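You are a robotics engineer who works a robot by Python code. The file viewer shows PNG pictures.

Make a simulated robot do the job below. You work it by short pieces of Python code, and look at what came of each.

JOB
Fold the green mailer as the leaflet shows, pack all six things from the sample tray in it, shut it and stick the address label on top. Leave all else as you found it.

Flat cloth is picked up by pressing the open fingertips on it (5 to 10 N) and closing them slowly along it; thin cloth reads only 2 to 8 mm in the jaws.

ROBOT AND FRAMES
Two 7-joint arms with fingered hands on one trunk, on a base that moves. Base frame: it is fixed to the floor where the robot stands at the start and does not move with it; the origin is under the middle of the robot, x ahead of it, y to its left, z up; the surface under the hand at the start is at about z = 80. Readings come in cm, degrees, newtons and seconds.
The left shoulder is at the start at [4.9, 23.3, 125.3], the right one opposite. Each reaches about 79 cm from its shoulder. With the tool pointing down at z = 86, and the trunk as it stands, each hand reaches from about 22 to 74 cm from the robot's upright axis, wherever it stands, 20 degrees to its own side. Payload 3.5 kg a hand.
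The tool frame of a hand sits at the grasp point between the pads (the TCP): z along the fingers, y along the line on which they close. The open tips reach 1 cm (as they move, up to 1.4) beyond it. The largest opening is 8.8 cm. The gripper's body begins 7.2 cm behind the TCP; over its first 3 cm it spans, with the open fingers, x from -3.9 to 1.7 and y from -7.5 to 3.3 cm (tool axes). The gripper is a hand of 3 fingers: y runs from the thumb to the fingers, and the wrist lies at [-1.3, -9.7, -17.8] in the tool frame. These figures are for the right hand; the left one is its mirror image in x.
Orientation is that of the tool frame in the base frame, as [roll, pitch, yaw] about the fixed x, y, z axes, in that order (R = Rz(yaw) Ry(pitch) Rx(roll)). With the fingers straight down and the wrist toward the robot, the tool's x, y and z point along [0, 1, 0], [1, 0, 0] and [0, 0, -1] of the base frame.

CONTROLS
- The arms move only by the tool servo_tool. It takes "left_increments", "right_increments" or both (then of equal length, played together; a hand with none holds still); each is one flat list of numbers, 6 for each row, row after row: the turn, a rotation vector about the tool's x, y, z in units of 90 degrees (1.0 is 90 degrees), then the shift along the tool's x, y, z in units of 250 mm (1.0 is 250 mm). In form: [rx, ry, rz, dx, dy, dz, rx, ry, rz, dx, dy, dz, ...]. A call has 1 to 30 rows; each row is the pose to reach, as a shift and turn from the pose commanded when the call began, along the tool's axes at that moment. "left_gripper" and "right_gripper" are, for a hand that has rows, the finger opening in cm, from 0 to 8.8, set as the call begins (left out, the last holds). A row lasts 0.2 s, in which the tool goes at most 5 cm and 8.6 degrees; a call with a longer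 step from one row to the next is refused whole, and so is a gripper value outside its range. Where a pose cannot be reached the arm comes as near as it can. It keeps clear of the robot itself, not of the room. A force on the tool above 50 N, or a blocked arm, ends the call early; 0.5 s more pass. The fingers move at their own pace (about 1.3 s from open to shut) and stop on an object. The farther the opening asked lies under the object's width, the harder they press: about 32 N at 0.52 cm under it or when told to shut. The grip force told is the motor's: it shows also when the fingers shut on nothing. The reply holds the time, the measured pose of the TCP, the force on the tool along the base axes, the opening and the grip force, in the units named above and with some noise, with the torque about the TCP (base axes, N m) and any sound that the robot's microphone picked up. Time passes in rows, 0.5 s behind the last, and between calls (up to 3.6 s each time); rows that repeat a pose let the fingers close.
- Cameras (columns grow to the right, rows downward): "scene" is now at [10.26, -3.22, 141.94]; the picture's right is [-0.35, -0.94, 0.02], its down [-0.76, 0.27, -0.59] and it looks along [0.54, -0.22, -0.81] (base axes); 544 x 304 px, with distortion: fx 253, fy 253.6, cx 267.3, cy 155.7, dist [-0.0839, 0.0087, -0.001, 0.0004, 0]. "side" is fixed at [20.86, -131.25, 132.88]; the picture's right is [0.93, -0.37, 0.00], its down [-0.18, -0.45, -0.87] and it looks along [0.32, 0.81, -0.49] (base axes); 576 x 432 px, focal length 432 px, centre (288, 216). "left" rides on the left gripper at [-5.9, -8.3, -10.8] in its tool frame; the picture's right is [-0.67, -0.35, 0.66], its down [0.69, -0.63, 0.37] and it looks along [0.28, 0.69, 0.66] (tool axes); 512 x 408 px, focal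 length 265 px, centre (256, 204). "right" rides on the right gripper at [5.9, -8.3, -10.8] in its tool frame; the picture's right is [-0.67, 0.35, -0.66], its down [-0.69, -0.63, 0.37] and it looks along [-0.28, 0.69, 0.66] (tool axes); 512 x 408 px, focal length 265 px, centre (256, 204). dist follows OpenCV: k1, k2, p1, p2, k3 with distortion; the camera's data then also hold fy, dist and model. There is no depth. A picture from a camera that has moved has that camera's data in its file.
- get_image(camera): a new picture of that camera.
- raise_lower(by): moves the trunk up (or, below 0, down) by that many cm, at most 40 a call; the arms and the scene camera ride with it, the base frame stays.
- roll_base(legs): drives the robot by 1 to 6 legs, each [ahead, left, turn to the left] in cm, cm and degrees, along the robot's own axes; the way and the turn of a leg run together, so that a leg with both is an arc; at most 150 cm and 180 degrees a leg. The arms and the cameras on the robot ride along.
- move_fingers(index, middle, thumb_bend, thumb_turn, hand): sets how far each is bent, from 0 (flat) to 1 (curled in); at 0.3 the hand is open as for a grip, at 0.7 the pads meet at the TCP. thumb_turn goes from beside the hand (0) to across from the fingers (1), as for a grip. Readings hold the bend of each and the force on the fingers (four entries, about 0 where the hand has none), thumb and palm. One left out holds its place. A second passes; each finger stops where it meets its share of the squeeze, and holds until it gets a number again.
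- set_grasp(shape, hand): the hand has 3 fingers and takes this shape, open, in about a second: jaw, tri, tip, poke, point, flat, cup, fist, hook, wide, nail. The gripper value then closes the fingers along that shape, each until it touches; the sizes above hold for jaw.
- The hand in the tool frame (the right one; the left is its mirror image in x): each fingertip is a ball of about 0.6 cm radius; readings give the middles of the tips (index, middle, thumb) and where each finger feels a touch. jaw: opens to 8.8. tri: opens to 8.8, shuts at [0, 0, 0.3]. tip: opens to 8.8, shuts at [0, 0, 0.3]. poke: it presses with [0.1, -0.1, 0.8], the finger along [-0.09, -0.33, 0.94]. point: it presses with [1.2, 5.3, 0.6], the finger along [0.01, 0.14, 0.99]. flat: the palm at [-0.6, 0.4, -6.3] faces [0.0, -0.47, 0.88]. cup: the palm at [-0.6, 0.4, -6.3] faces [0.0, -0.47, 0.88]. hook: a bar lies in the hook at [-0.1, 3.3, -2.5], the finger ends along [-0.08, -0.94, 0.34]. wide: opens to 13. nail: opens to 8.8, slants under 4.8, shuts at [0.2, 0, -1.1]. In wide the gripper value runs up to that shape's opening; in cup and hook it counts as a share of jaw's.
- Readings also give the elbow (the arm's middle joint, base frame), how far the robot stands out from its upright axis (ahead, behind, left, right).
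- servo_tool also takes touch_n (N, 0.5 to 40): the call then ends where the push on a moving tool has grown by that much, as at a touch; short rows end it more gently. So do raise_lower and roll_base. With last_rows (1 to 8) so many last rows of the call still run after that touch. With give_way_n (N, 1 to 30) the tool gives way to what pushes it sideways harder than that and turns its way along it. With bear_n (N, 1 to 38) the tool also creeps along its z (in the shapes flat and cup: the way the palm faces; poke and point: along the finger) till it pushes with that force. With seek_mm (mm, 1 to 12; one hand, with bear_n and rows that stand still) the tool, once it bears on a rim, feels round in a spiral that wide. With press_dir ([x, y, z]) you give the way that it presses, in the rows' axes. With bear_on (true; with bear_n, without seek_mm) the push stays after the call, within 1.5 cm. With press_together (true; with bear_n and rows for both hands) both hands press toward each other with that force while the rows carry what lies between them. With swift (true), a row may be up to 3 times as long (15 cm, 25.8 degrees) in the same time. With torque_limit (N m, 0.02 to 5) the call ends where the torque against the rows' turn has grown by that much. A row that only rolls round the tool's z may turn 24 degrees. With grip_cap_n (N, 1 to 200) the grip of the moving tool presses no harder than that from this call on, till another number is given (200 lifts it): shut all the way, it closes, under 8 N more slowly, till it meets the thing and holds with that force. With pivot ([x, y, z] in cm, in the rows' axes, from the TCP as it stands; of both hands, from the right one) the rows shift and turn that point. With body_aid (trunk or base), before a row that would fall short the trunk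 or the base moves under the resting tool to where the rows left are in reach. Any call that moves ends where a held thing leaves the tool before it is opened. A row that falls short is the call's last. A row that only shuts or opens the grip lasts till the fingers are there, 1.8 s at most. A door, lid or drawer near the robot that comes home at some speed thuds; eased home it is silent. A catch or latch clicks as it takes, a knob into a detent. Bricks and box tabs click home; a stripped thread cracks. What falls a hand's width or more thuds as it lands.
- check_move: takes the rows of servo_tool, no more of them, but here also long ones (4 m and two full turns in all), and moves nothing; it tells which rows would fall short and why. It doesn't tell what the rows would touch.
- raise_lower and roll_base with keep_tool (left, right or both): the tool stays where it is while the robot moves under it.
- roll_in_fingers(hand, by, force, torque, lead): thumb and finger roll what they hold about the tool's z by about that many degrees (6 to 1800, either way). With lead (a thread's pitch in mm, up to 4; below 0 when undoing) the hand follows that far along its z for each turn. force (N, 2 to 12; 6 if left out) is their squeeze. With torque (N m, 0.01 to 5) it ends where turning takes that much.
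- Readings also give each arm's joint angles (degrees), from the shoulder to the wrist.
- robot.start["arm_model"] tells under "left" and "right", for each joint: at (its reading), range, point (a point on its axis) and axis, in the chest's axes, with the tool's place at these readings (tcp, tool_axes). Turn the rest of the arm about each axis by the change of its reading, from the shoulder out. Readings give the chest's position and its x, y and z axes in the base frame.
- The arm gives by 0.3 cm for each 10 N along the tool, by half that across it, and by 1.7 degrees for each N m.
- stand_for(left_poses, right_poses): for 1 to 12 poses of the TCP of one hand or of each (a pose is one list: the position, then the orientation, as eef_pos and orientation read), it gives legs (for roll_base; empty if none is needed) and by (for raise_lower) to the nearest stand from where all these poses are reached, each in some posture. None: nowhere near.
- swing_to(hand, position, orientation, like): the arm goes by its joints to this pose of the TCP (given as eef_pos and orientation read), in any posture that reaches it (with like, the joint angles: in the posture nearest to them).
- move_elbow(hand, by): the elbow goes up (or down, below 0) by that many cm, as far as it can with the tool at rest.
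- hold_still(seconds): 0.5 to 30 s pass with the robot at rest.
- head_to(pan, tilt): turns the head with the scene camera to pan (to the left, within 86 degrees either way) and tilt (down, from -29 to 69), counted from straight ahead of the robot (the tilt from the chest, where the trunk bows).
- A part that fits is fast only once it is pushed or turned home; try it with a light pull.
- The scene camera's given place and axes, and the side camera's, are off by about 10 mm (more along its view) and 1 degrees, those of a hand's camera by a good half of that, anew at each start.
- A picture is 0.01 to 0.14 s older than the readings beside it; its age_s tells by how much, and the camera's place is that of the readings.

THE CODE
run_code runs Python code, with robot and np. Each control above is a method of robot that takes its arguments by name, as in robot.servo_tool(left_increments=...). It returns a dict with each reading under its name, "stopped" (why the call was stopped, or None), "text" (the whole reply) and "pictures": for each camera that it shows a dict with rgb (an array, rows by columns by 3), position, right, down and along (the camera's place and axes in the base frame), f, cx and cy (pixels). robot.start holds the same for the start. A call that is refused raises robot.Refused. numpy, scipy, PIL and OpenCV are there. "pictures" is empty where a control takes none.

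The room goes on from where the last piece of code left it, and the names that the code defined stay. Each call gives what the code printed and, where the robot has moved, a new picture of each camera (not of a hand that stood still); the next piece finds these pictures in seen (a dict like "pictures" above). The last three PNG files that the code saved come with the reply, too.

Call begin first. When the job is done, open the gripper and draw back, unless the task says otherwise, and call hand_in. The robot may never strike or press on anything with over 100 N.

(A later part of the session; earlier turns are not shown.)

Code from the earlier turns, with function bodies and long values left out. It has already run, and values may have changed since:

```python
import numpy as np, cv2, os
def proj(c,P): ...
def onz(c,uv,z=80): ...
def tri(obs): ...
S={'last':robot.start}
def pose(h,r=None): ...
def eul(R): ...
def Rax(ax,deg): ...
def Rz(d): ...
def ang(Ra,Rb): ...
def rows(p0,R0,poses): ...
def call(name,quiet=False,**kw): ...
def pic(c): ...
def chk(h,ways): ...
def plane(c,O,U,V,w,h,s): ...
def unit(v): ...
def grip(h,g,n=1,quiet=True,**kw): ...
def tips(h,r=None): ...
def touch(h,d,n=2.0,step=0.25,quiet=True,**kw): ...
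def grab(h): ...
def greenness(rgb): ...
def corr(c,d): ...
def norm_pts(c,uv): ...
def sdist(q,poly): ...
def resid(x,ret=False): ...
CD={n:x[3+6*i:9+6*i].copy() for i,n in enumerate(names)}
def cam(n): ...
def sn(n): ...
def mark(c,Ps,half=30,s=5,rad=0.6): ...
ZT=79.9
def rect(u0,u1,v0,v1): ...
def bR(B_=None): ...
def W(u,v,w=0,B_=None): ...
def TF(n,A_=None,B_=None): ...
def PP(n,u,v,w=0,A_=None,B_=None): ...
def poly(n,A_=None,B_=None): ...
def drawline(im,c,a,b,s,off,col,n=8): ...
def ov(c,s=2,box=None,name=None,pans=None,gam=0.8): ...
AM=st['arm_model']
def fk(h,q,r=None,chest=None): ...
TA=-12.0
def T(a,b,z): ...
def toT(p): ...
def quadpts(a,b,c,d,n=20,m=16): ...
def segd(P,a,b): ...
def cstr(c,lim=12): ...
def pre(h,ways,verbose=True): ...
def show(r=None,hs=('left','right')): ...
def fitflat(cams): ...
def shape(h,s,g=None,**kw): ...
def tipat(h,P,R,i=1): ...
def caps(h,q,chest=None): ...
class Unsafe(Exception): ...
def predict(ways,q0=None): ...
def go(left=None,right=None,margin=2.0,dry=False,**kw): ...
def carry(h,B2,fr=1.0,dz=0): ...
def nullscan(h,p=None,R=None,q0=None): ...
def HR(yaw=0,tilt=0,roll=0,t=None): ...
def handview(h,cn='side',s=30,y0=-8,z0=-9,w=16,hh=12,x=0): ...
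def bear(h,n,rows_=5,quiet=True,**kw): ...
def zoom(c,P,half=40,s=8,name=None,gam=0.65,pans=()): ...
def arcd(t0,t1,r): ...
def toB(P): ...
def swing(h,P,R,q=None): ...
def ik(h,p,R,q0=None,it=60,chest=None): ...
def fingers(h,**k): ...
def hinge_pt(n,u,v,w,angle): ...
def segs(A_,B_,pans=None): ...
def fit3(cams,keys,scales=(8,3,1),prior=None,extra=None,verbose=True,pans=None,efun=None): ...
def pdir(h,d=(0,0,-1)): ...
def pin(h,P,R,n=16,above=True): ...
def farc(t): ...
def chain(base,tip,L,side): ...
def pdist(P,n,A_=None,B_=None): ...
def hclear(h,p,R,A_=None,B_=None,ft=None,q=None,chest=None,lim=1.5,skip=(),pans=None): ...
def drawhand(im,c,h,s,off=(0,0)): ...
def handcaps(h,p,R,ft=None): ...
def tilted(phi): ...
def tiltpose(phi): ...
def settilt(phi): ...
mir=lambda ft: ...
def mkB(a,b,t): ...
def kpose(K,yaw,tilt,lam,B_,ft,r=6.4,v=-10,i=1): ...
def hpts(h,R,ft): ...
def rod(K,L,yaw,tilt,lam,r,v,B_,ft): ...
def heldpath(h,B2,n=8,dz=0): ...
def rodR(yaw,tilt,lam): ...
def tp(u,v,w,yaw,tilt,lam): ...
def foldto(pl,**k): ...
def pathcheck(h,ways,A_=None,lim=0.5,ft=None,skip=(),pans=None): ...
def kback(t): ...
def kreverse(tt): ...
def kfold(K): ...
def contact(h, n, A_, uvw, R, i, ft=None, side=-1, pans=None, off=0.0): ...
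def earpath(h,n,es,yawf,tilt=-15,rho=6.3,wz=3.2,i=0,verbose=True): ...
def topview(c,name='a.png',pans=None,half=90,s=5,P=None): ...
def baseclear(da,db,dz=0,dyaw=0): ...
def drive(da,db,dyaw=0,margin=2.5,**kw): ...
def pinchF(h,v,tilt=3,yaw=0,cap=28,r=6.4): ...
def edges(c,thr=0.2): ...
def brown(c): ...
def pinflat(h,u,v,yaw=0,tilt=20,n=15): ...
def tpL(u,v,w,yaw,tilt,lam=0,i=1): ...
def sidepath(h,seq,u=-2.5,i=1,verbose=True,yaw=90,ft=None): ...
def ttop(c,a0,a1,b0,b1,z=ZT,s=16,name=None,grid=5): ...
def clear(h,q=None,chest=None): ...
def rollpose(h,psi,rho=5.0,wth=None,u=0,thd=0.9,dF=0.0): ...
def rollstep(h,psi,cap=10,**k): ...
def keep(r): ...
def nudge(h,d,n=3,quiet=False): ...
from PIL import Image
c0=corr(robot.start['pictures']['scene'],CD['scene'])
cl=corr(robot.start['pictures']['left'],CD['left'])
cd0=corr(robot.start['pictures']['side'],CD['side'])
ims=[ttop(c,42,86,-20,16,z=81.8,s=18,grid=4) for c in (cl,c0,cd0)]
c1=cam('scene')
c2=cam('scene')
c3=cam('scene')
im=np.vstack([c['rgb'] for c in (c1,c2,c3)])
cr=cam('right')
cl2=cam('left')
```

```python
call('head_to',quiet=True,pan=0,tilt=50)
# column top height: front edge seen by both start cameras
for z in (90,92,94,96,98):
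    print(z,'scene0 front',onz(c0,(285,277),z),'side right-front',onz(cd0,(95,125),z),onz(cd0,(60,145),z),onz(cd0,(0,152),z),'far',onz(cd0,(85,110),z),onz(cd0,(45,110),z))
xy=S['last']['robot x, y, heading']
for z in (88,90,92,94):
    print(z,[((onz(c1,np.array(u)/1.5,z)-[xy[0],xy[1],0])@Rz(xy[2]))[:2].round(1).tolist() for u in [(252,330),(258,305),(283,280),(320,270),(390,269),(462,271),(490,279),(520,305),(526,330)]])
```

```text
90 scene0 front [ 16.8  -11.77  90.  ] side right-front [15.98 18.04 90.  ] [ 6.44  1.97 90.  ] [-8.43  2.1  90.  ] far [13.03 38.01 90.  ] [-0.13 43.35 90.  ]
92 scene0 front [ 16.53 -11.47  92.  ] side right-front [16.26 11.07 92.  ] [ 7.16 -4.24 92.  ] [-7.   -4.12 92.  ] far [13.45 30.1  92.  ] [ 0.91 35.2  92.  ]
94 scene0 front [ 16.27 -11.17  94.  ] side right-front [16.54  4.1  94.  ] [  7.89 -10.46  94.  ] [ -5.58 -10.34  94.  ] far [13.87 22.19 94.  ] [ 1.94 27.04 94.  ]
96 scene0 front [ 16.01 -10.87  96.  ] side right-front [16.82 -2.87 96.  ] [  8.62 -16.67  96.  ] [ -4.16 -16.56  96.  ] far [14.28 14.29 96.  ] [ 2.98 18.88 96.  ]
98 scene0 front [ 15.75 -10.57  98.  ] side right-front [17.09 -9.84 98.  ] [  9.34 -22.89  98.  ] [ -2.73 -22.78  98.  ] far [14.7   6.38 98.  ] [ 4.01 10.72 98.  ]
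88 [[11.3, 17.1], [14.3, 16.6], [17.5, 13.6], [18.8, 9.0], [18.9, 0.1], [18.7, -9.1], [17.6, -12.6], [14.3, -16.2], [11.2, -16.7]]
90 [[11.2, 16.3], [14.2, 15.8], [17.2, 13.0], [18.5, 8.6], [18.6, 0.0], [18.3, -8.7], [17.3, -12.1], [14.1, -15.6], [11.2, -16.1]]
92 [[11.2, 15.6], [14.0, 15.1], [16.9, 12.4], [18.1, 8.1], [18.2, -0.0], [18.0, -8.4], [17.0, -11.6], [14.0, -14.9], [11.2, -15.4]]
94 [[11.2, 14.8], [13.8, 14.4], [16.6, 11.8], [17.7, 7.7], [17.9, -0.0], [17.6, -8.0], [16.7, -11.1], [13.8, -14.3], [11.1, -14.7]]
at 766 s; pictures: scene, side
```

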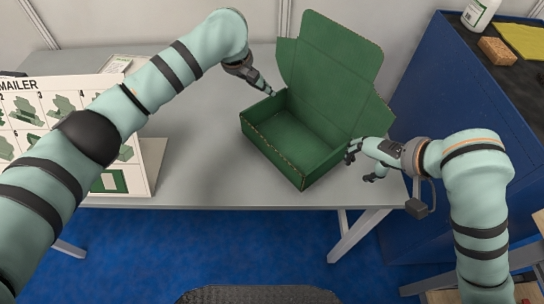

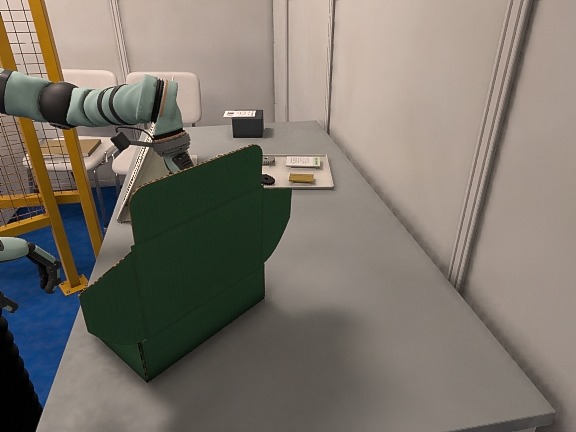

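```python
import time
def chestat(a,b,hd,z,pitch=-3.5):
    R=Rz(TA+hd)@Rax([0,1,0],-pitch*-1) if False else Rz(TA+hd)@Rax([0,1,0],3.5)
    return (T(a,b,z)+Rz(TA+hd)@np.array([-.3,0,0]),R)
print(np.array(robot.start['chest axes']),chestat(0,0,12,123)[1].T)
def aext(hd): 
    s,c=abs(np.sin(np.radians(hd))),abs(np.cos(np.radians(hd))); return min(19*c+17*s,23.5)
IT={'book':(75.6,.5,82,[-12,-102,78]),'pouch':(72.5,-11.3,82,[-15,-105]),'grey':(64.8,4,82,[0,-30,-60,-90]),'black':(62.6,-11,81.5,[0,-30,-60,-90]),'gold':(52.9,-7,82,[-30,-60,-90,-120]),'rack':(52.5,1,81,[-79])}
QH=np.array([104.6,32.3,-83.7,103.3,95.2,-98.1,126.9])
rg=np.array(AM['left']['range'])
def best(h,p,R,ch,seeds=(QH,)):
    sh=fk(h,seeds[0],chest=ch)[0][1]; s=1 if h=='right' else -1
    if np.linalg.norm(p+R@np.array([-1.3*s,-9.7,-17.8])-sh)>57.5: return None
    o=None
    for q0 in seeds:
        q,e=ik(h,p,R,q0,chest=ch)
        if e>.5: continue
        c=clear(h,q,ch); m=min(c['leaflet'][0],c['wall'][0]); jm=np.minimum(q-rg[:,0],rg[:,1]-q).min()
        if o is None or m>o[0]: o=(m,jm,q)
    return o
t0=time.time()
for hd in(-40,-60,-80):
    a=20.5-aext(hd)
    for b in(-35,-25,-15,-5):
        for z in(122,130):
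            ch=chestat(a,b,hd,z); row=[]
            for n,(ia,ib,iz,ys) in IT.items():
                r=[(best('left',T(ia,ib,iz),HR(y,0,0,t=TA),ch),y) for y in ys]; r=[(round(o[0]),y,int(o[2][3])) for o,y in r if o]
                row.append('%s %s'%(n,max(r) if r else '-'))
            print(hd,round(a,1),b,z,' | '.join(row))
print(time.time()-t0)
```

```text
[[ 1.    0.   -0.06]
 [ 0.    1.    0.  ]
 [ 0.06 -0.    1.  ]] [[ 1.    0.   -0.06]
 [ 0.    1.    0.  ]
 [ 0.06  0.    1.  ]]
-40 -3.0 -35 122 book - | pouch (9, -15, 59) | grey (4, 0, 69) | black (8, -60, 69) | gold (6, -90, 77) | rack (4, -79, 66)
-40 -3.0 -35 130 book - | pouch - | grey (3, 0, 51) | black (7, 0, 78) | gold (5, -90, 60) | rack -
-40 -3.0 -25 122 book (7, -12, 42) | pouch (9, -15, 65) | grey (8, -60, 52) | black (10, -60, 78) | gold (8, -90, 88) | rack (4, -79, 84)
-40 -3.0 -25 130 book - | pouch (10, -15, 45) | grey (7, 0, 69) | black (8, -60, 61) | gold (11, -120, 60) | rack (1, -79, 67)
-40 -3.0 -15 122 book (7, -12, 53) | pouch (7, -15, 63) | grey (10, -60, 67) | black (11, -60, 80) | gold (9, -90, 93) | rack (5, -79, 94)
-40 -3.0 -15 130 book - | pouch - | grey (8, 0, 76) | black (10, -60, 64) | gold (11, -120, 64) | rack (4, -79, 79)
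-40 -3.0 -5 122 book (6, -12, 51) | pouch (5, -15, 52) | grey (12, -60, 73) | black (11, -60, 75) | gold (9, -90, 91) | rack (6, -79, 98)
-40 -3.0 -5 130 book - | pouch - | grey (11, -60, 57) | black (10, -60, 57) | gold (11, -120, 61) | rack (6, -79, 83)
-60 -3.0 -35 122 book - | pouch (7, -15, 64) | grey - | black (8, 0, 94) | gold (-4, -90, 75) | rack (-4, -79, 59)
-60 -3.0 -35 130 book - | pouch - | grey - | black (8, 0, 81) | gold (3, -90, 57) | rack -
-60 -3.0 -25 122 book (5, -12, 51) | pouch (11, -15, 76) | grey (8, 0, 83) | black (11, -90, 68) | gold (1, -120, 80) | rack (-4, -79, 82)
-60 -3.0 -25 130 book - | pouch (13, -15, 60) | grey (8, 0, 70) | black (9, 0, 90) | gold (11, -120, 67) | rack -
-60 -3.0 -15 122 book (9, -12, 65) | pouch (11, -15, 79) | grey (10, 0, 97) | black (11, -90, 76) | gold (11, -120, 90) | rack -
-60 -3.0 -15 130 book - | pouch (14, -15, 63) | grey (10, 0, 83) | black (11, -30, 87) | gold (11, -120, 76) | rack -
-60 -3.0 -5 122 book (10, -12, 70) | pouch (10, -15, 76) | grey (11, 0, 100) | black (11, -30, 99) | gold (11, -120, 91) | rack -
-60 -3.0 -5 130 book (12, -12, 52) | pouch (13, -15, 59) | grey (11, 0, 87) | black (12, -60, 76) | gold (11, -120, 78) | rack -
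-80 0.5 -35 122 book - | pouch - | grey - | black - | gold (-4, -120, 62) | rack -
-80 0.5 -35 130 book - | pouch - | grey - | black (-1, -30, 68) | gold - | rack -
-80 0.5 -25 122 book (9, 78, 55) | pouch - | grey - | black (-4, -90, 73) | gold (-4, -120, 84) | rack -
-80 0.5 -25 130 book - | pouch (14, -15, 67) | grey (5, 0, 67) | black (9, 0, 93) | gold (0, -120, 68) | rack -
-80 0.5 -15 122 book (10, 78, 64) | pouch - | grey (-5, -90, 57) | black (1, -90, 84) | gold (-4, -120, 96) | rack -
-80 0.5 -15 130 book (11, -12, 56) | pouch (15, -15, 76) | grey (10, 0, 84) | black (12, -30, 94) | gold (6, -60, 99) | rack -
-80 0.5 -5 122 book (12, -12, 81) | pouch (12, -15, 93) | grey (-3, -90, 74) | black (12, -30, 111) | gold (-1, -120, 102) | rack -
-80 0.5 -5 130 book (12, -12, 67) | pouch (15, -15, 79) | grey (12, 0, 94) | black (14, -60, 88) | gold (7, -60, 107) | rack -
7.82164454460144
at 766 s; pictures: none, as the robot has not moved
```

```python
def RB(x,y,z):
    c=S['last']['robot x, y, heading']; return np.array([c[0],c[1],0])+Rz(c[2])@np.array([x,y,z],float)
def hdg(): return S['last']['robot x, y, heading'][2]
p,R=pose('left')
w=[(p+T(-6,4,8),R),(RB(45,22,120),HR(15,0,0,t=hdg()))]
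print(pathcheck('left',w,lim=2)); print(go(left=w,dry=True))
go(left=w,quiet=True); shape('left','jaw',8.0); show()
nullscan('left')
```

```text
{}
DRY left ikerr 0.0 [  91   74  -48  120  125 -129  125] leaflet:9.1(fore) mutual 18.2
[]
L T [ 29.51 -31.77 119.95] box [-31.23  10.85  39.9 ] F [0.04, -0.01, -0.33] w 8.11 ff [0.1, 0.1, 0.0, 0.0, 0.0, 0.0] j [92, 75, -49, 121, 124, -127, 124] 
R T [ 22.87 -73.38  95.88] box [ -3.18 -20.6   15.83] F [-0.26, 0.03, -0.19] w 3.04 ff [0.1, 0.1, 0.1, 0.0, 0.0, 0.0] j [11, 27, 1, 139, 82, -111, 33] 
-8 [ 13.22 -10.1  121.75] [  78   62  -27  120  143 -164  147]  0.0
-7 [ 13.22 -10.1  121.75] [  78   62  -27  120  143 -164  147]  0.0
-6 [ 13.22 -10.1  121.75] [  78   62  -27  120  143 -164  147]  0.0
-5 [ 13.22 -10.1  121.77] [  78   62  -27  120  143 -164  148]  0.0
-4 [ 12.87  -9.78 122.37] [  79   63  -29  120  138 -158  143]  0.0
-3 [ 12.22  -9.26 123.52] [  81   66  -32  120  134 -150  137]  0.0
-2 [ 11.4   -8.72 124.96] [  83   69  -37  120  129 -142  132]  0.0
-1 [ 10.47  -8.27 126.59] [  87   72  -42  121  126 -134  128]  0.0
1 [  8.51  -7.81 129.97] [  97   77  -56  121  122 -121  121]  0.0
2 [  7.57  -7.8  131.58] [ 103   79  -64  121  120 -115  118]  0.0
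3 [  6.67  -7.93 133.12] [ 110   80  -72  121  119 -110  116]  0.0
4 [  5.82  -8.16 134.58] [ 117   81  -80  122  118 -105  114]  0.0
5 [  4.99  -8.51 136.  ] [ 123   81  -89  122  117 -100  112]  0.0
6 [  4.18  -8.96 137.4 ] [130  81 -97 122 116 -95 110]  0.0
7 [  3.36  -9.53 138.8 ] [ 137   80 -105  121  116  -91  108]  0.0
8 [  2.52 -10.25 140.25] [ 144   79 -114  121  115  -86  106]  0.0
at 771 s; pictures: scene, left, side
```

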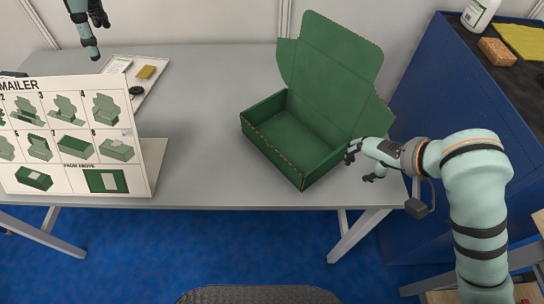

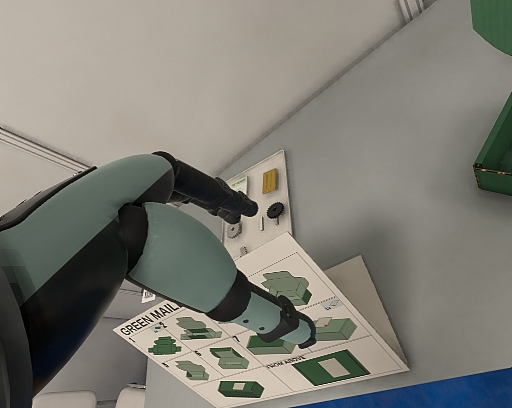

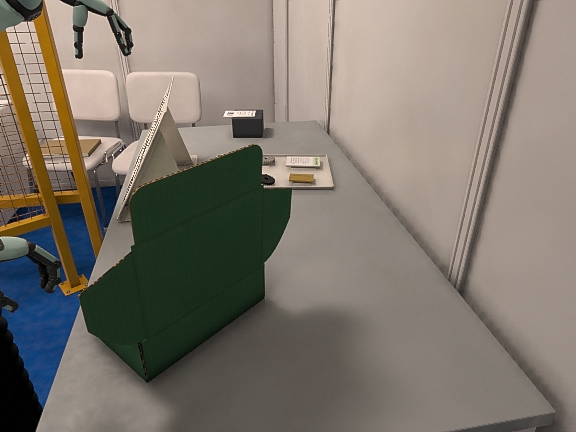

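```python
def where():
    xy=S['last']['robot x, y, heading']; t=toT([xy[0],xy[1],0]); return t[0],t[1],xy[2]-TA
def driveto(a,b,hd=None,**kw):
    a0,b0,h0=where(); drive(a-a0,b-b0,0 if hd is None else hd-h0,**kw)
print(baseclear(-2,36,0,0),baseclear(-2,36,0,-45))
driveto(-17,-19,-45)
call('raise_lower',quiet=True,by=3)
print(baseclear(10,0))
driveto(-8,-19); show()
call('head_to',quiet=True,pan=35,tilt=55)
print(S['last']['stands out'],S['last']['chest position'])
```

```text
{} {}
robot [-17.02 -19.04   0.  ] -44.8 None
{}
robot [ -8.15 -19.13   0.  ] -44.7 None
L T [ 39.8  -35.03 122.93] box [-22.2   16.77  42.88] F [-0.6, -0.8, -0.7] w 8.15 ff [0.1, 0.0, 0.1, 0.0, 0.0, 0.1] j [106, 79, -69, 120, 119, -111, 115] 
R T [  5.64 -59.62  98.73] box [-24.73 -25.25  18.68] F [-0.2, 0.8, 0.1] w 3.03 ff [0.0, 0.0, 0.1, 0.0, 0.0, 0.0] j [18, 66, -21, 138, 71, -70, 43] 
[50.9, 25.6, 52.3, 57.9] [-12.09, -16.61, 121.96]
at 780 s; pictures: scene, right, left, side
```

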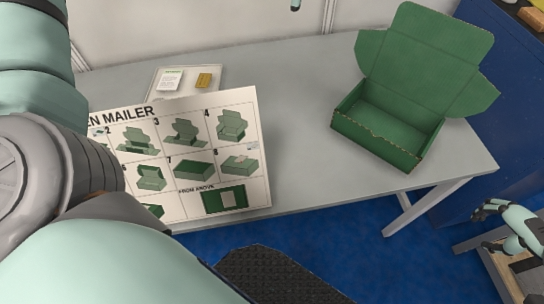

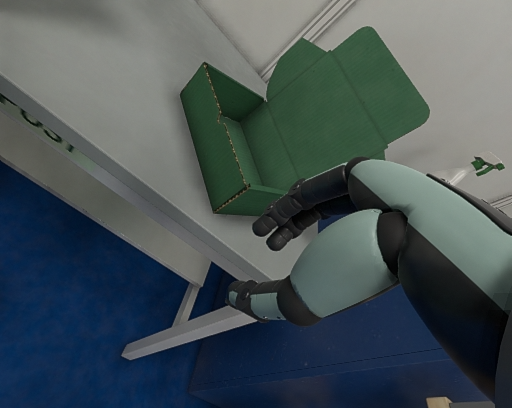

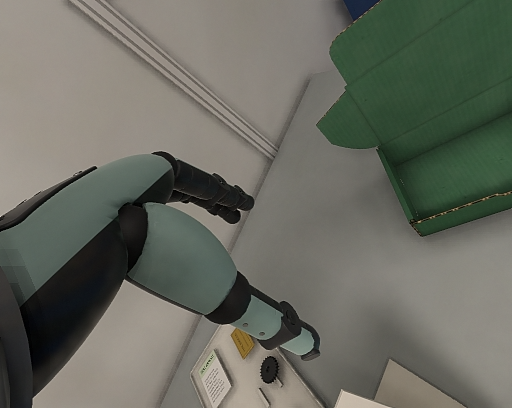

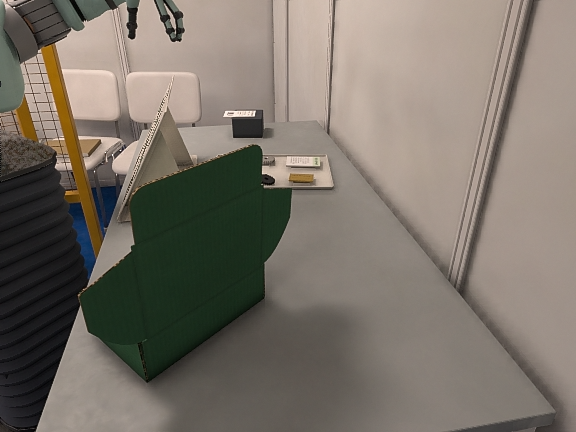

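```python
c=sn('scene')
print([toT(onz(c,u,95)).round(1).tolist() for u in [(258,243),(240,247),(218,260),(290,255)]], toT(onz(c,(260,216),ZT)))
call('move_elbow',quiet=True,hand='right',by=-25); show(hs=('right',)); print(S['last']['stands out'])
driveto(-4,-19,touch_n=8); print(S['last']['text'][-300:])
cd=cam('side'); 
```

```text
[[12.3, -21.9, 95.0], [12.2, -18.7, 95.0], [10.7, -14.6, 95.0], [9.3, -27.0, 95.0]] [ 22.2  -22.96  79.9 ]
R T [  5.53 -59.51  98.84] box [-24.88 -25.26  18.79] F [0.2, -0.2, 0.8] w 3.03 ff [0.0, 0.0, 0.0, 0.0, 0.1, 0.1] j [11, 12, 7, 138, 85, -127, 30] 
  >> right hand out of reach, approached as far as the arm can: row 1
[50.9, 25.6, 52.4, 35.9]
robot [ -3.6  -19.34   0.  ] -45.0 None
3.54, 92.96]
trunk travel left (down, up): [-29.4, 16.0]
robot x, y, heading: [-7.54, -18.17, -57.0]
stands out: [50.8, 26.5, 52.2, 36.1]
chest position: [-7.88, -17.35, 121.78]
chest axes: [[0.5455, -0.8351, -0.0708], [0.8372, 0.5469, 0.0005], [0.0383, -0.0596, 0.9975]]
head pan, tilt: [35.1, 55.0]
at 783 s; pictures: scene, right, left, side
```

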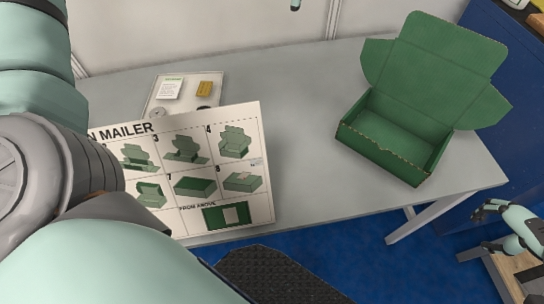

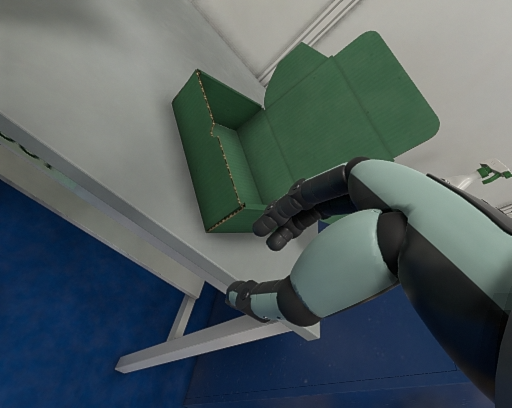

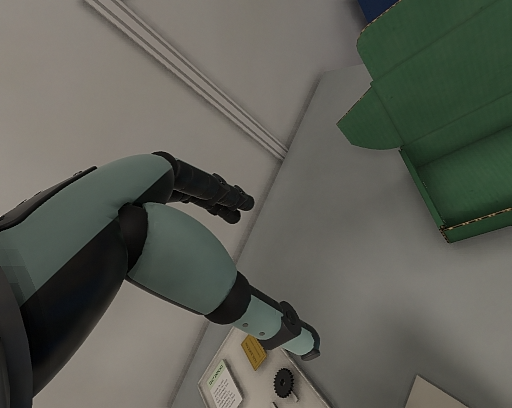

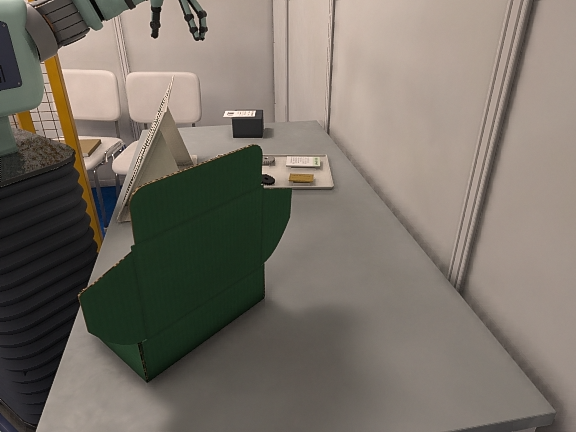

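```python
HT=lambda y,t=0,r=0: HR(y,t,r,t=TA)
w=[(T(57,-18,116),HT(-20)),(T(62,-3,100),HT(-15))]
print(go(left=w,dry=True))
go(left=w); V1=cam('left'); D1=cam('side')
w=[(T(64,8,98),HT(-65))]
print(go(left=w,dry=True))
go(left=w); V2=cam('left')
ims=[ttop(c,44,86,-18,12,z=82,s=22,grid=2) for c in (V1,V2)]
Image.fromarray(np.hstack(ims)).save('a.png')
Image.fromarray(np.hstack([V1['rgb'],V2['rgb']])).resize((2048,816),Image.LANCZOS).save('b.png')
```

```text
DRY left ikerr 0.0 [ 67 120 -95 113  72 -34  71] leaflet:11.6(cam) mutual 36.8
[]
L T [62.04 -2.82 99.78] box [-33.1   54.36  19.73] F [0.5, 0.4, -0.6] w 8.15 ff [0.0, 0.0, 0.0, 0.1, 0.0, 0.0] j [63, 120, -92, 113, 72, -34, 70] 
DRY left ikerr 1.4 [ 115  124 -144   77  160  -54  -61] leaflet:11.5(cam) mutual 36.7
[('left', 'ik', np.float64(1.3818716119160568), array([ 115,  124, -144,   77,  160,  -54,  -61]))]
Traceback (most recent call last):
  File "code127", line 7, in <module>
    go(left=w); V2=cam('left')
    ~~^^^^^^^^
  File "code25", line 41, in go
    if bad: raise Unsafe(str(bad))
            ^^^^^^^^^^^^^^^^^^^^^^
Unsafe: [('left', 'ik', np.float64(1.3818716119160568), array([ 115,  124, -144,   77,  160,  -54,  -61]))]
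at 787 s; pictures: scene, left, side
```

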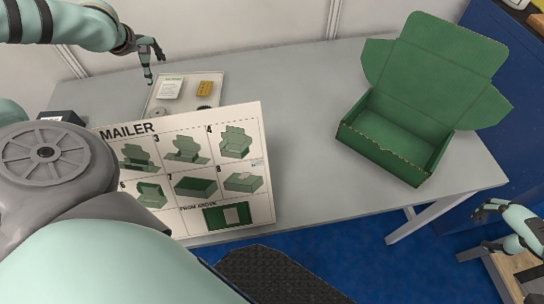

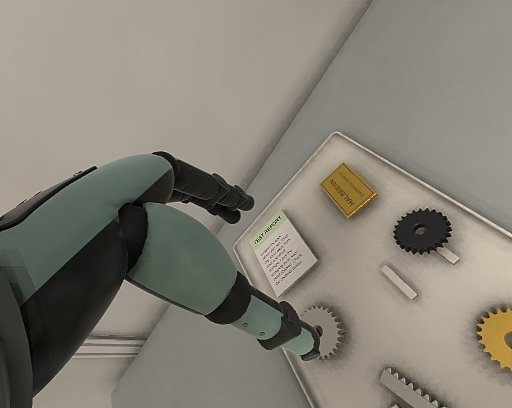

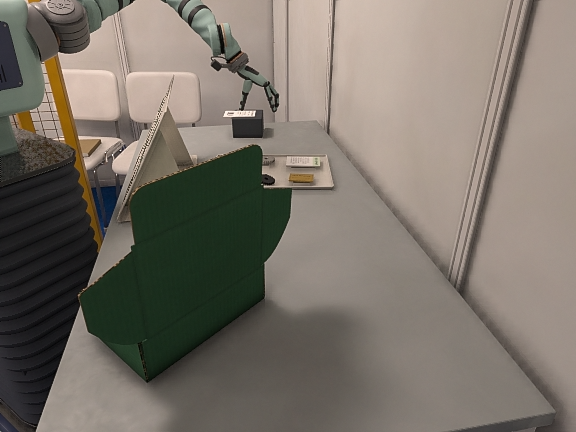

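```python
nullscan('left')
w=[(T(56,10,100),HT(-15))]
print(go(left=w,dry=True))
go(left=w); V2=cam('left')
w=[(T(68,2,93),HT(-12))]
print(go(left=w,dry=True))
go(left=w); V3=cam('left')
ims=[ttop(c,44,86,-18,12,z=82,s=22,grid=2) for c in (V1,V2,V3)]
Image.fromarray(np.hstack(ims)).save('a.png')
Image.fromarray(np.hstack([V2['rgb'],V3['rgb']])).resize((2048,816),Image.LANCZOS).save('b.png')
```

```text
-8 [ 32.46  19.82 124.18] [ 134  132 -147  110   74  -56   60] leaflet:10.4(fore2) 0.0
-7 [ 32.96  19.47 126.36] [ 126  128 -142  111   73  -51   62] leaflet:11.5(fore2) 0.0
-6 [ 33.4   19.02 128.12] [ 117  125 -137  111   73  -47   64] leaflet:11.6(cam) 0.0
-5 [ 33.74  18.56 129.44] [ 108  123 -130  112   72  -43   66] leaflet:11.6(cam) 0.0
-4 [ 34.01  18.14 130.45] [  99  122 -123  112   72  -41   67] leaflet:11.6(cam) 0.0
-3 [ 34.23  17.75 131.28] [  90  121 -115  112   72  -39   68] leaflet:11.6(cam) 0.0
-2 [ 34.42  17.37 131.97] [  81  120 -108  112   71  -37   69] leaflet:11.6(cam) 0.0
-1 [ 34.58  17.01 132.59] [  72  120 -100  113   71  -35   70] leaflet:11.6(cam) 0.0
1 [ 34.87  16.24 133.7 ] [ 54 120 -84 113  71 -32  72] leaflet:11.6(cam) 0.0
2 [ 35.01  15.82 134.24] [ 46 120 -77 113  71 -30  73] leaflet:11.6(cam) 0.0
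3 [ 35.14  15.34 134.81] [ 37 120 -69 112  70 -29  75] leaflet:11.6(cam) 0.0
4 [ 35.29  14.77 135.41] [ 28 121 -61 112  69 -27  76] leaflet:11.6(cam) 0.0
5 [ 35.45  14.09 136.08] [ 19 122 -54 112  68 -25  78] leaflet:11.6(cam) 0.0
6 [ 35.64  13.22 136.84] [ 10 123 -47 111  67 -22  80] leaflet:11.6(cam) 0.0
7 [ 35.86  12.14 137.68] [  2 125 -41 111  64 -19  84] leaflet:11.7(cam) 0.0
8 [ 36.09  10.93 138.5 ] [ -4 128 -37 111  59 -16  90] leaflet:11.7(cam) 0.0
DRY left ikerr 0.0 [ 49 137 -99 116  80  -6  42] leaflet:6.0(cam) mutual 37.2
[]
L T [ 55.93   9.82 100.09] box [-46.77  57.61  20.04] F [0.1, 0.6, 0.2] w 8.15 ff [0.1, 0.1, 0.0, 0.0, 0.0, 0.0] j [56, 137, -103, 116, 85, -10, 37] leaflet:6.0(cam)
DRY left ikerr 0.0 [  66  108 -108   91   70  -17   64] leaflet:7.4(cam) mutual 37.1
[]
L T [67.94  1.73 93.17] box [-32.91  61.81  13.12] F [0.8, -0.1, 0.0] w 8.15 ff [0.0, 0.1, 0.0, 0.0, 0.0, 0.0] j [63, 108, -105, 92, 72, -17, 62]
at 791 s; pictures: scene, left, side, a.png
```

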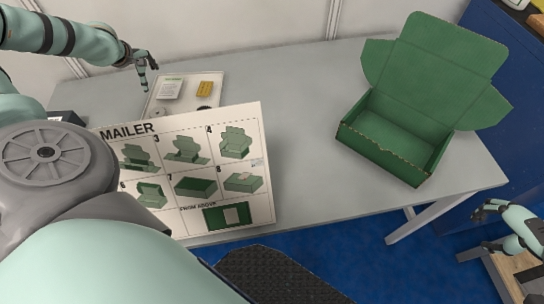

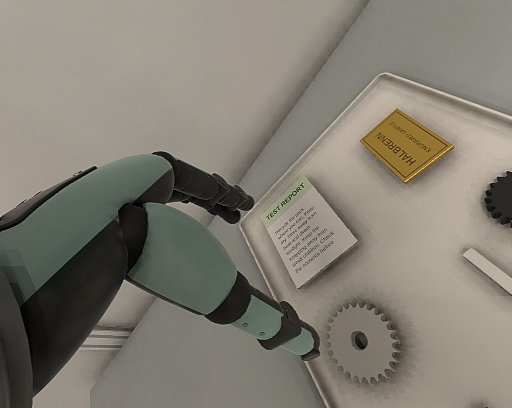

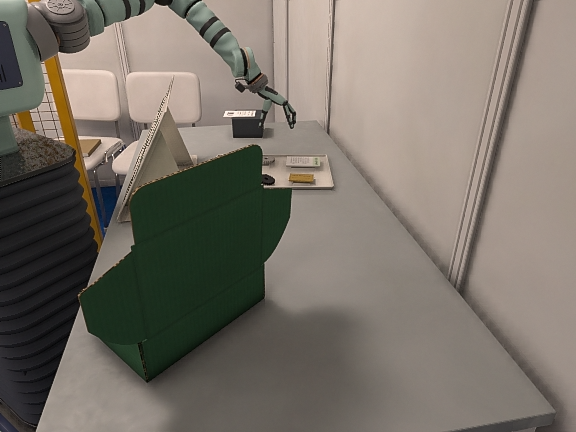

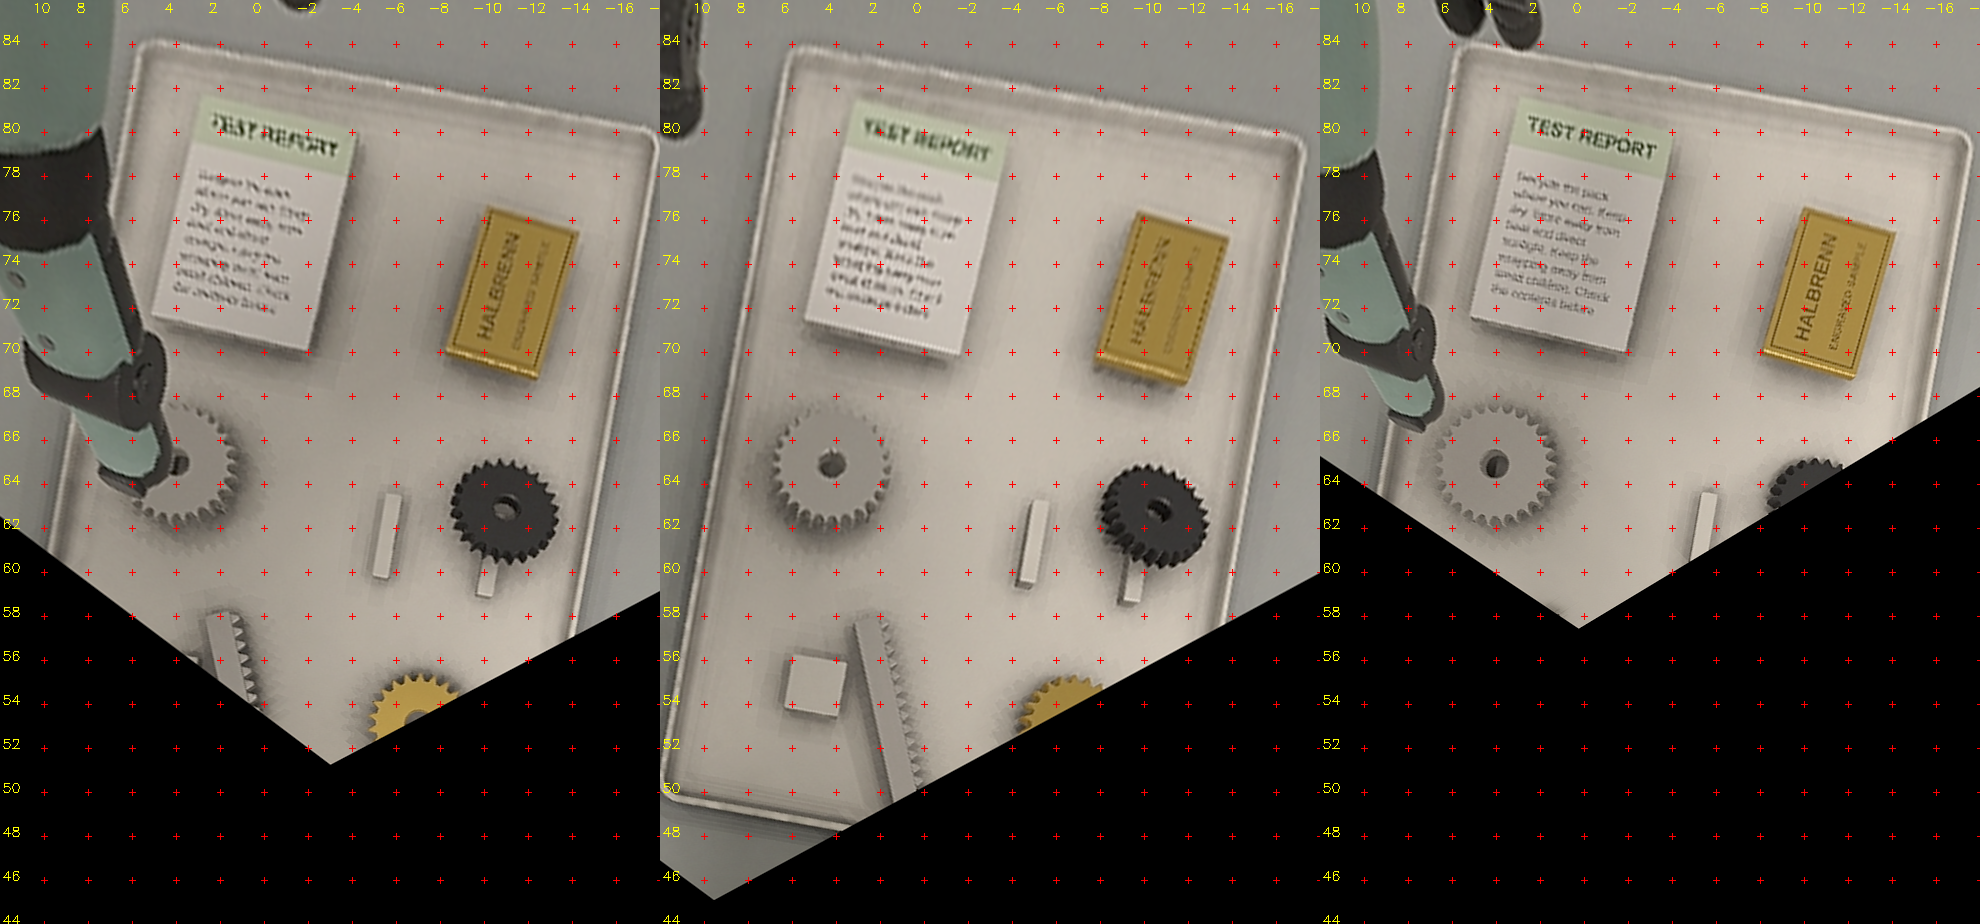

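```python
def rp(c,x,y,a1=86,b1=12,s=22,z=82,off=0): return (c,proj(c,T(a1-y/s,b1-(x-off)/s,z)[None])[0])
def tr3(*uv):
    o=[rp(c,*u,off=660*i) for i,(c,u) in enumerate(zip((V1,V2,V3),uv)) if u]
    P,e=tri(o); return toT(P).round(2),np.round(e,2)
F_={'bTL':((203,97),(853,101),(1519,99)),'bTR':((357,130),(1011,135),(1672,131)),'bBL':((152,315),(805,319),(1470,318)),'bBR':((309,351),(960,355),(1627,353)),
'pTL':((487,206),(1138,211),(1803,207)),'pTR':((579,231),(1229,237),(1895,232)),'pBL':((447,349),(1097,354),(1763,350)),'pBR':((538,375),(1189,380),(1855,375)),
'grey':((176,463),(832,463),(1494,464)),'black':((507,508),(1160,511),None),'bar':((393,494),(1041,501),(1710,492)),'bar2':((381,577),(1028,584),None),'rackend':((219,612),(870,620),None),'trayTR':((655,130),(1303,137),(1968,130))}
for k,v in F_.items(): print(k,*tr3(*v))
# side view heights
for n,u in dict(bookBL=(815,492),bookTR=(1049,497),plateBR=(833,598),plateTR=(1005,600),greyhole=(673,443),blackhole=(674,584),goldhole=(425,559)).items():
    px=(170+u[0]/7-.5,95+u[1]/7-.5); print(n,[toT(onz(cd0,px,z)).round(1).tolist() for z in (81,82,83)])
ov(V3,4,(250,90,512,400),'a.png',pans=(),gam=.9)
```

```text
bTL [82.58  3.15 80.99] [0.05 0.02 0.06]
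bTR [80.67 -4.14 81.34] [0.05 0.06 0.08]
bBL [72.02  5.38 81.36] [0.08 0.03 0.1 ]
bBR [70.49 -1.9  81.15] [0.06 0.07 0.11]
pTL [ 77.39 -10.26  81.04] [0.03 0.02 0.04]
pTR [ 76.22 -14.59  81.02] [0.05 0.05 0.07]
pBL [70.67 -8.37 81.03] [0.05 0.05 0.08]
pBR [ 69.38 -12.63  81.16] [0.04 0.06 0.08]
grey [65.03  4.14 81.79] [0.06 0.06 0.06]
black [ 63.18 -11.16  81.25] [0.01 0.01]
bar [63.96 -5.85 80.75] [0.06 0.05 0.08]
bar2 [60.12 -5.26 80.54] [0.01 0.01]
rackend [58.33  2.35 80.87] [0.07 0.07]
trayTR [ 81.29 -18.28  80.72] [0.02 0.04 0.04]
bookBL [[70.2, -1.0, 81.0], [69.8, -3.4, 82.0], [69.3, -5.8, 83.0]]
bookTR [[80.2, -3.4, 81.0], [79.6, -5.7, 82.0], [79.0, -8.1, 83.0]]
plateBR [[68.9, -12.2, 81.0], [68.5, -14.3, 82.0], [68.2, -16.5, 83.0]]
plateTR [[75.8, -13.6, 81.0], [75.3, -15.7, 82.0], [74.8, -17.9, 83.0]]
greyhole [[64.8, 5.8, 81.0], [64.5, 3.3, 82.0], [64.2, 0.8, 83.0]]
blackhole [[62.7, -9.7, 81.0], [62.5, -11.9, 82.0], [62.2, -14.1, 83.0]]
goldhole [[52.8, -5.3, 81.0], [52.7, -7.6, 82.0], [52.6, -9.9, 83.0]]
at 791 s; pictures: a.png
```

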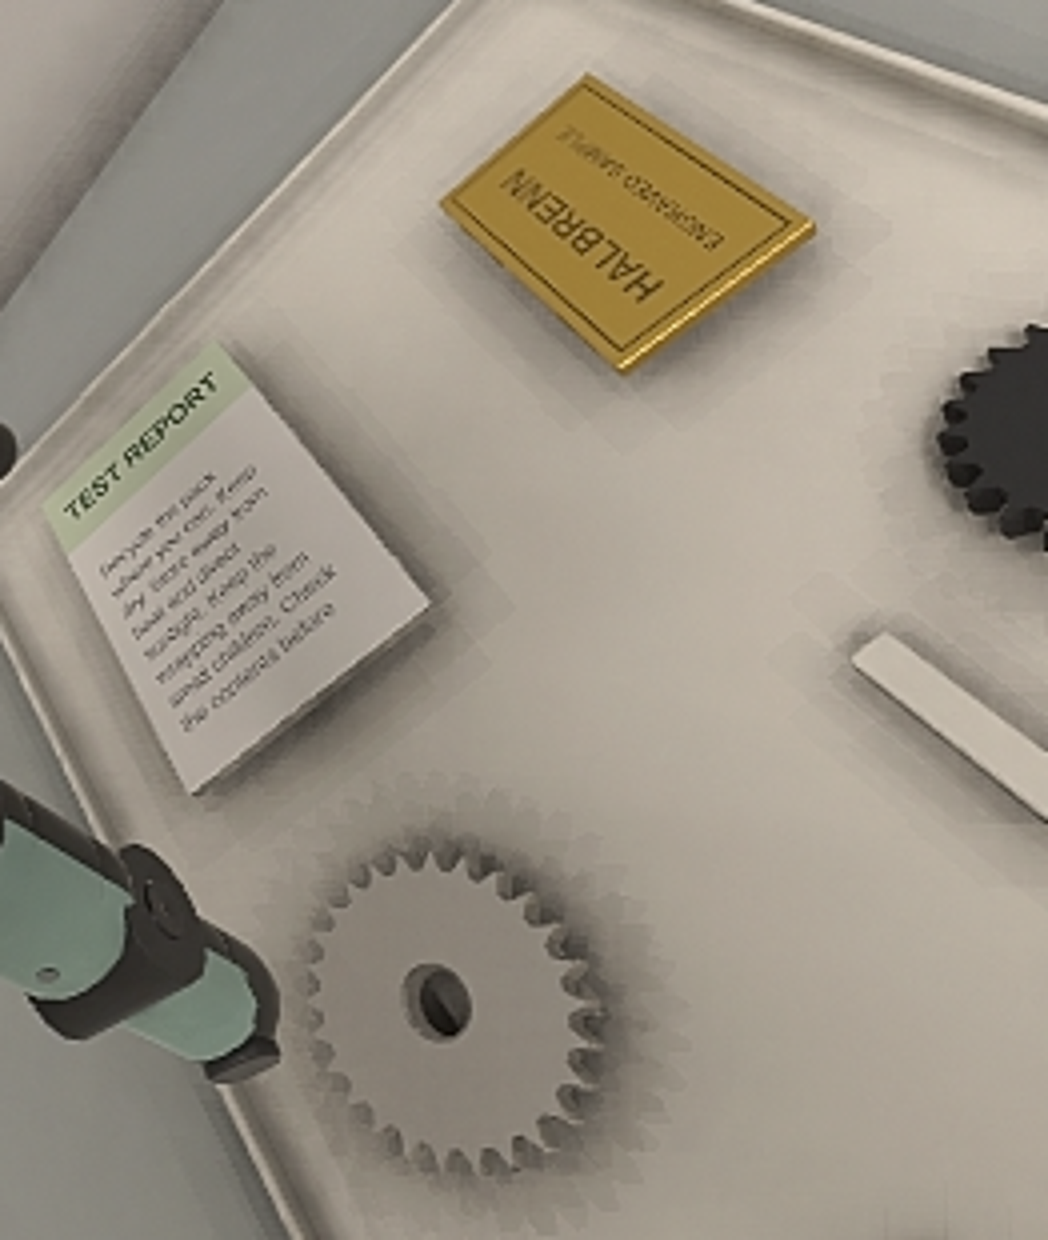

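```python
QC=np.array(S['last']['left_joint angles']); seeds=(QC,QH,np.array([90,60,-70,80,90,-100,160.]),np.array([90,90,-110,80,130,-40,-20.]))
IT={'book':(76.4,.6,81,[-12,78]),'plate':(73.4,-11.5,81,[-16,74,-106]),'grey':(65,4.1,81,[0,30,-45]),'black':(63.2,-11.2,81,[0,45,-45]),'gold':(52.9,-7,81,[-90,-60,45,80]),'rack':(52.5,1,80,[-79,101])}
for (a,b,hd,z) in [(-3.6,-19.3,-45,122),(-1.5,-15,-45,122),(-1.5,-10,-60,122),(-1.5,-10,-60,119),(-1,-5,-70,120),(-1.5,-25,-60,120)]:
    ch=chestat(a,b,hd,z); print(a,b,hd,z)
    for n,(ia,ib,iz,ys) in IT.items():
        r=[(best('left',T(ia,ib,iz),HT(y),ch,seeds),y) for y in ys]
        print('   ',n,[(y,round(o[0]),o[2].astype(int).tolist()) for o,y in r if o])
```

```text
-3.6 -19.3 -45 122
    book [(-12, 7, [62, 70, -141, 44, 51, 16, 98])]
    plate [(-16, 10, [76, 66, -144, 61, 143, 5, 10])]
    grey [(0, 8, [47, 94, -108, 87, 12, -22, 140]), (30, 9, [60, 89, -118, 88, 49, -43, 146]), (-45, 9, [53, 89, -124, 69, 49, 32, 44])]
    black [(0, 8, [59, 83, -106, 95, 38, -46, 132]), (45, 10, [73, 71, -119, 86, 79, -69, 162]), (-45, 10, [61, 86, -114, 86, 118, 7, -13])]
    gold [(-90, 8, [62, 92, -124, 91, 19, 31, 31]), (-60, 4, [41, 97, -99, 104, 95, 12, -14]), (45, -1, [9, 73, -40, 111, 66, -109, 169]), (80, -4, [6, 15, 17, 98, 45, -158, 166])]
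    rack [(-79, 6, [47, 96, -118, 89, 31, 37, 20]), (101, -4, [8, 12, 35, 94, 38, -157, 168])]
-1.5 -15 -45 122
    book [(-12, 9, [63, 76, -125, 58, 126, 0, 17])]
    plate [(-16, 8, [59, 73, -101, 69, 53, -23, 89])]
    grey [(0, 9, [51, 93, -108, 95, 19, -32, 139]), (30, 10, [63, 88, -118, 94, 51, -52, 152]), (-45, 10, [45, 93, -106, 81, 53, 17, 40])]
    black [(0, 9, [62, 79, -107, 98, 42, -54, 137]), (45, 10, [75, 66, -118, 88, 82, -75, 167]), (-45, 12, [81, 76, -141, 90, 128, 19, -16])]
    gold [(-90, 9, [62, 91, -120, 98, 22, 21, 33]), (-60, 6, [78, 87, -143, 108, 113, 27, -30]), (45, -4, [4, 55, -25, 111, 65, -131, 169]), (80, -4, [10, 6, 18, 99, 33, -158, 163])]
    rack [(-79, 6, [46, 97, -113, 98, 38, 26, 17]), (101, -4, [11, 4, 35, 97, 29, -158, 167])]
-1.5 -10 -60 122
    book [(-12, 11, [63, 85, -143, 68, 122, 14, 29]), (78, 7, [59, 69, -129, 41, 132, -66, 140])]
    plate [(-16, 10, [52, 87, -106, 78, 34, -22, 119]), (74, 8, [70, 60, -133, 45, 132, -72, 152])]
    grey [(0, 11, [48, 101, -120, 101, 5, -36, 167]), (30, 12, [63, 97, -130, 100, 44, -48, 168]), (-45, 12, [44, 100, -125, 87, 82, 34, 14])]
    black [(0, 11, [58, 90, -112, 104, 37, -55, 151]), (45, 6, [27, 79, -60, 95, 77, -97, 169]), (-45, 11, [38, 96, -95, 98, -15, -18, 137])]
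    gold [(-90, 10, [45, 101, -113, 104, 52, 24, 5]), (-60, 7, [39, 102, -109, 115, -45, -30, 155]), (45, -5, [-14, 41, -1, 116, 59, -140, 166]), (80, -4, [5, 2, 32, 106, 32, -160, 164])]
    rack [(-79, 9, [58, 99, -144, 102, 66, 44, -12]), (101, 9, [29, 91, -79, 104, 106, -87, -147])]
-1.5 -10 -60 119
    book [(-12, 9, [70, 91, -144, 73, 128, 10, 20]), (78, 6, [67, 74, -134, 49, 131, -66, 142])]
    plate [(-16, 8, [56, 91, -107, 83, 40, -23, 112]), (74, 7, [75, 65, -134, 52, 129, -74, 154])]
    grey [(0, 11, [74, 106, -144, 104, 6, -35, 163]), (30, 11, [79, 101, -144, 104, 46, -49, 164]), (-45, 11, [66, 105, -144, 91, 78, 32, 17])]
    black [(0, 10, [67, 94, -118, 109, 40, -55, 149]), (45, 3, [21, 81, -49, 99, 80, -104, 169]), (-45, 10, [43, 101, -98, 103, -8, -17, 130])]
    gold [(-90, 10, [54, 106, -119, 109, 44, 22, 14]), (-60, 6, [75, 106, -144, 118, -47, -29, 156]), (45, -4, [-13, 35, 6, 121, 63, -152, 165])]
    rack [(-79, 8, [63, 108, -143, 106, 59, 36, -4]), (101, 8, [27, 95, -74, 109, 109, -91, -146])]
-1 -5 -70 120
    book [(-12, 9, [28, 100, -99, 78, -11, -11, 168]), (78, 8, [63, 80, -138, 53, 135, -61, 143])]
    plate [(-16, 10, [53, 96, -112, 85, 28, -23, 132]), (74, 8, [72, 70, -139, 55, 134, -69, 155])]
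    grey [(0, 11, [-46, 107, -27, 106, 12, -40, 169]), (30, 11, [16, 107, -84, 108, 48, -52, 169]), (-45, 11, [54, 105, -144, 94, 89, 42, 8])]
    black [(0, 11, [70, 96, -130, 110, 37, -55, 161]), (45, -1, [-5, 65, -9, 99, 75, -122, 169]), (-45, 11, [49, 103, -114, 104, -22, -25, 156])]
    gold [(-90, 10, [69, 107, -144, 110, 66, 30, -7]), (-60, 7, [67, 106, -144, 120, -42, -40, 163]), (45, -4, [-18, 29, 12, 121, 62, -153, 169])]
    rack [(-79, 9, [53, 106, -144, 109, 72, 48, -17]), (101, 9, [21, 98, -75, 110, 109, -81, -145])]
-1.5 -25 -60 120
    book [(-12, 8, [31, 93, -120, 56, 71, 27, 68]), (78, 6, [51, 81, -132, 45, 136, -51, 123])]
    plate [(-16, 10, [65, 95, -141, 78, 118, 18, 19]), (74, 9, [70, 80, -138, 64, 117, -57, 148])]
    grey [(30, 10, [-34, 106, -44, 94, 24, -30, 169]), (-45, 8, [29, 95, -138, 68, 66, 67, 23])]
    black [(0, 10, [72, 104, -144, 107, 5, -40, 169]), (45, 11, [52, 101, -112, 105, 63, -62, 169]), (-45, 12, [63, 104, -143, 94, 85, 33, 9])]
    gold [(-90, 10, [53, 105, -144, 95, 38, 54, -4]), (-60, 6, [52, 108, -144, 105, 72, 49, -9])]
    rack [(-79, 8, [35, 98, -144, 86, 49, 75, -14]), (101, 9, [-3, 105, -65, 107, 96, -63, -166])]
at 791 s; pictures: none, as the robot has not moved
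```

```python
go(left=(T(64,2,101),HT(-12)),quiet=True)
a0,b0,h0=where()
driveto(-4,-23,-58); driveto(-2.2,-23,touch_n=8)
shape('left','wide',11.8); show(); print(S['last']['left_fingertips'],S['last']['chest position'])
grip('left',10.4);grip('left',10.4); print(S['last']['left_fingertips'],S['last']['left_grip_width'])
im=handview('left','side',s=40,y0=-10,z0=-10,w=20,hh=13); Image.fromarray(im).save('a.png')
c=cam('scene'); print([toT(onz(c,u,95)).round(1).tolist() for u in [(258,243),(240,247),(218,260)]])
```

```text
robot [ -3.93 -22.99   0.  ] -57.900000000000006 None
robot [ -2.19 -22.75   0.  ] -57.599999999999994 None
L T [ 68.39 -17.15 100.91] box [-17.99  50.22  20.86] F [-0.12, 0.07, 0.07] w 11.75 ff [0.1, 0.0, 0.1, 0.1, 0.0, 0.0] j [72, 123, -101, 106, 83, -31, 55] 
R T [  1.78 -65.07  98.89] box [-22.95 -31.69  18.84] F [0.2, 0.0, -0.1] w 3.03 ff [0.0, 0.1, 0.0, 0.1, 0.0, 0.0] j [11, 12, 7, 137, 84, -127, 30] 
[[-0.51, 6.08, -0.62], [0.91, 6.39, -0.49], [0.0, -6.25, -0.61]] [-7.11, -20.85, 122.01]
[[-0.52, 5.65, -0.18], [0.91, 5.82, -0.16], [0.03, -5.75, -0.33]] 10.51
[[16.8, -29.7, 95.0], [17.4, -26.5, 95.0], [16.8, -22.3, 95.0]]
at 800 s; pictures: scene, right, left, side, a.png
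```

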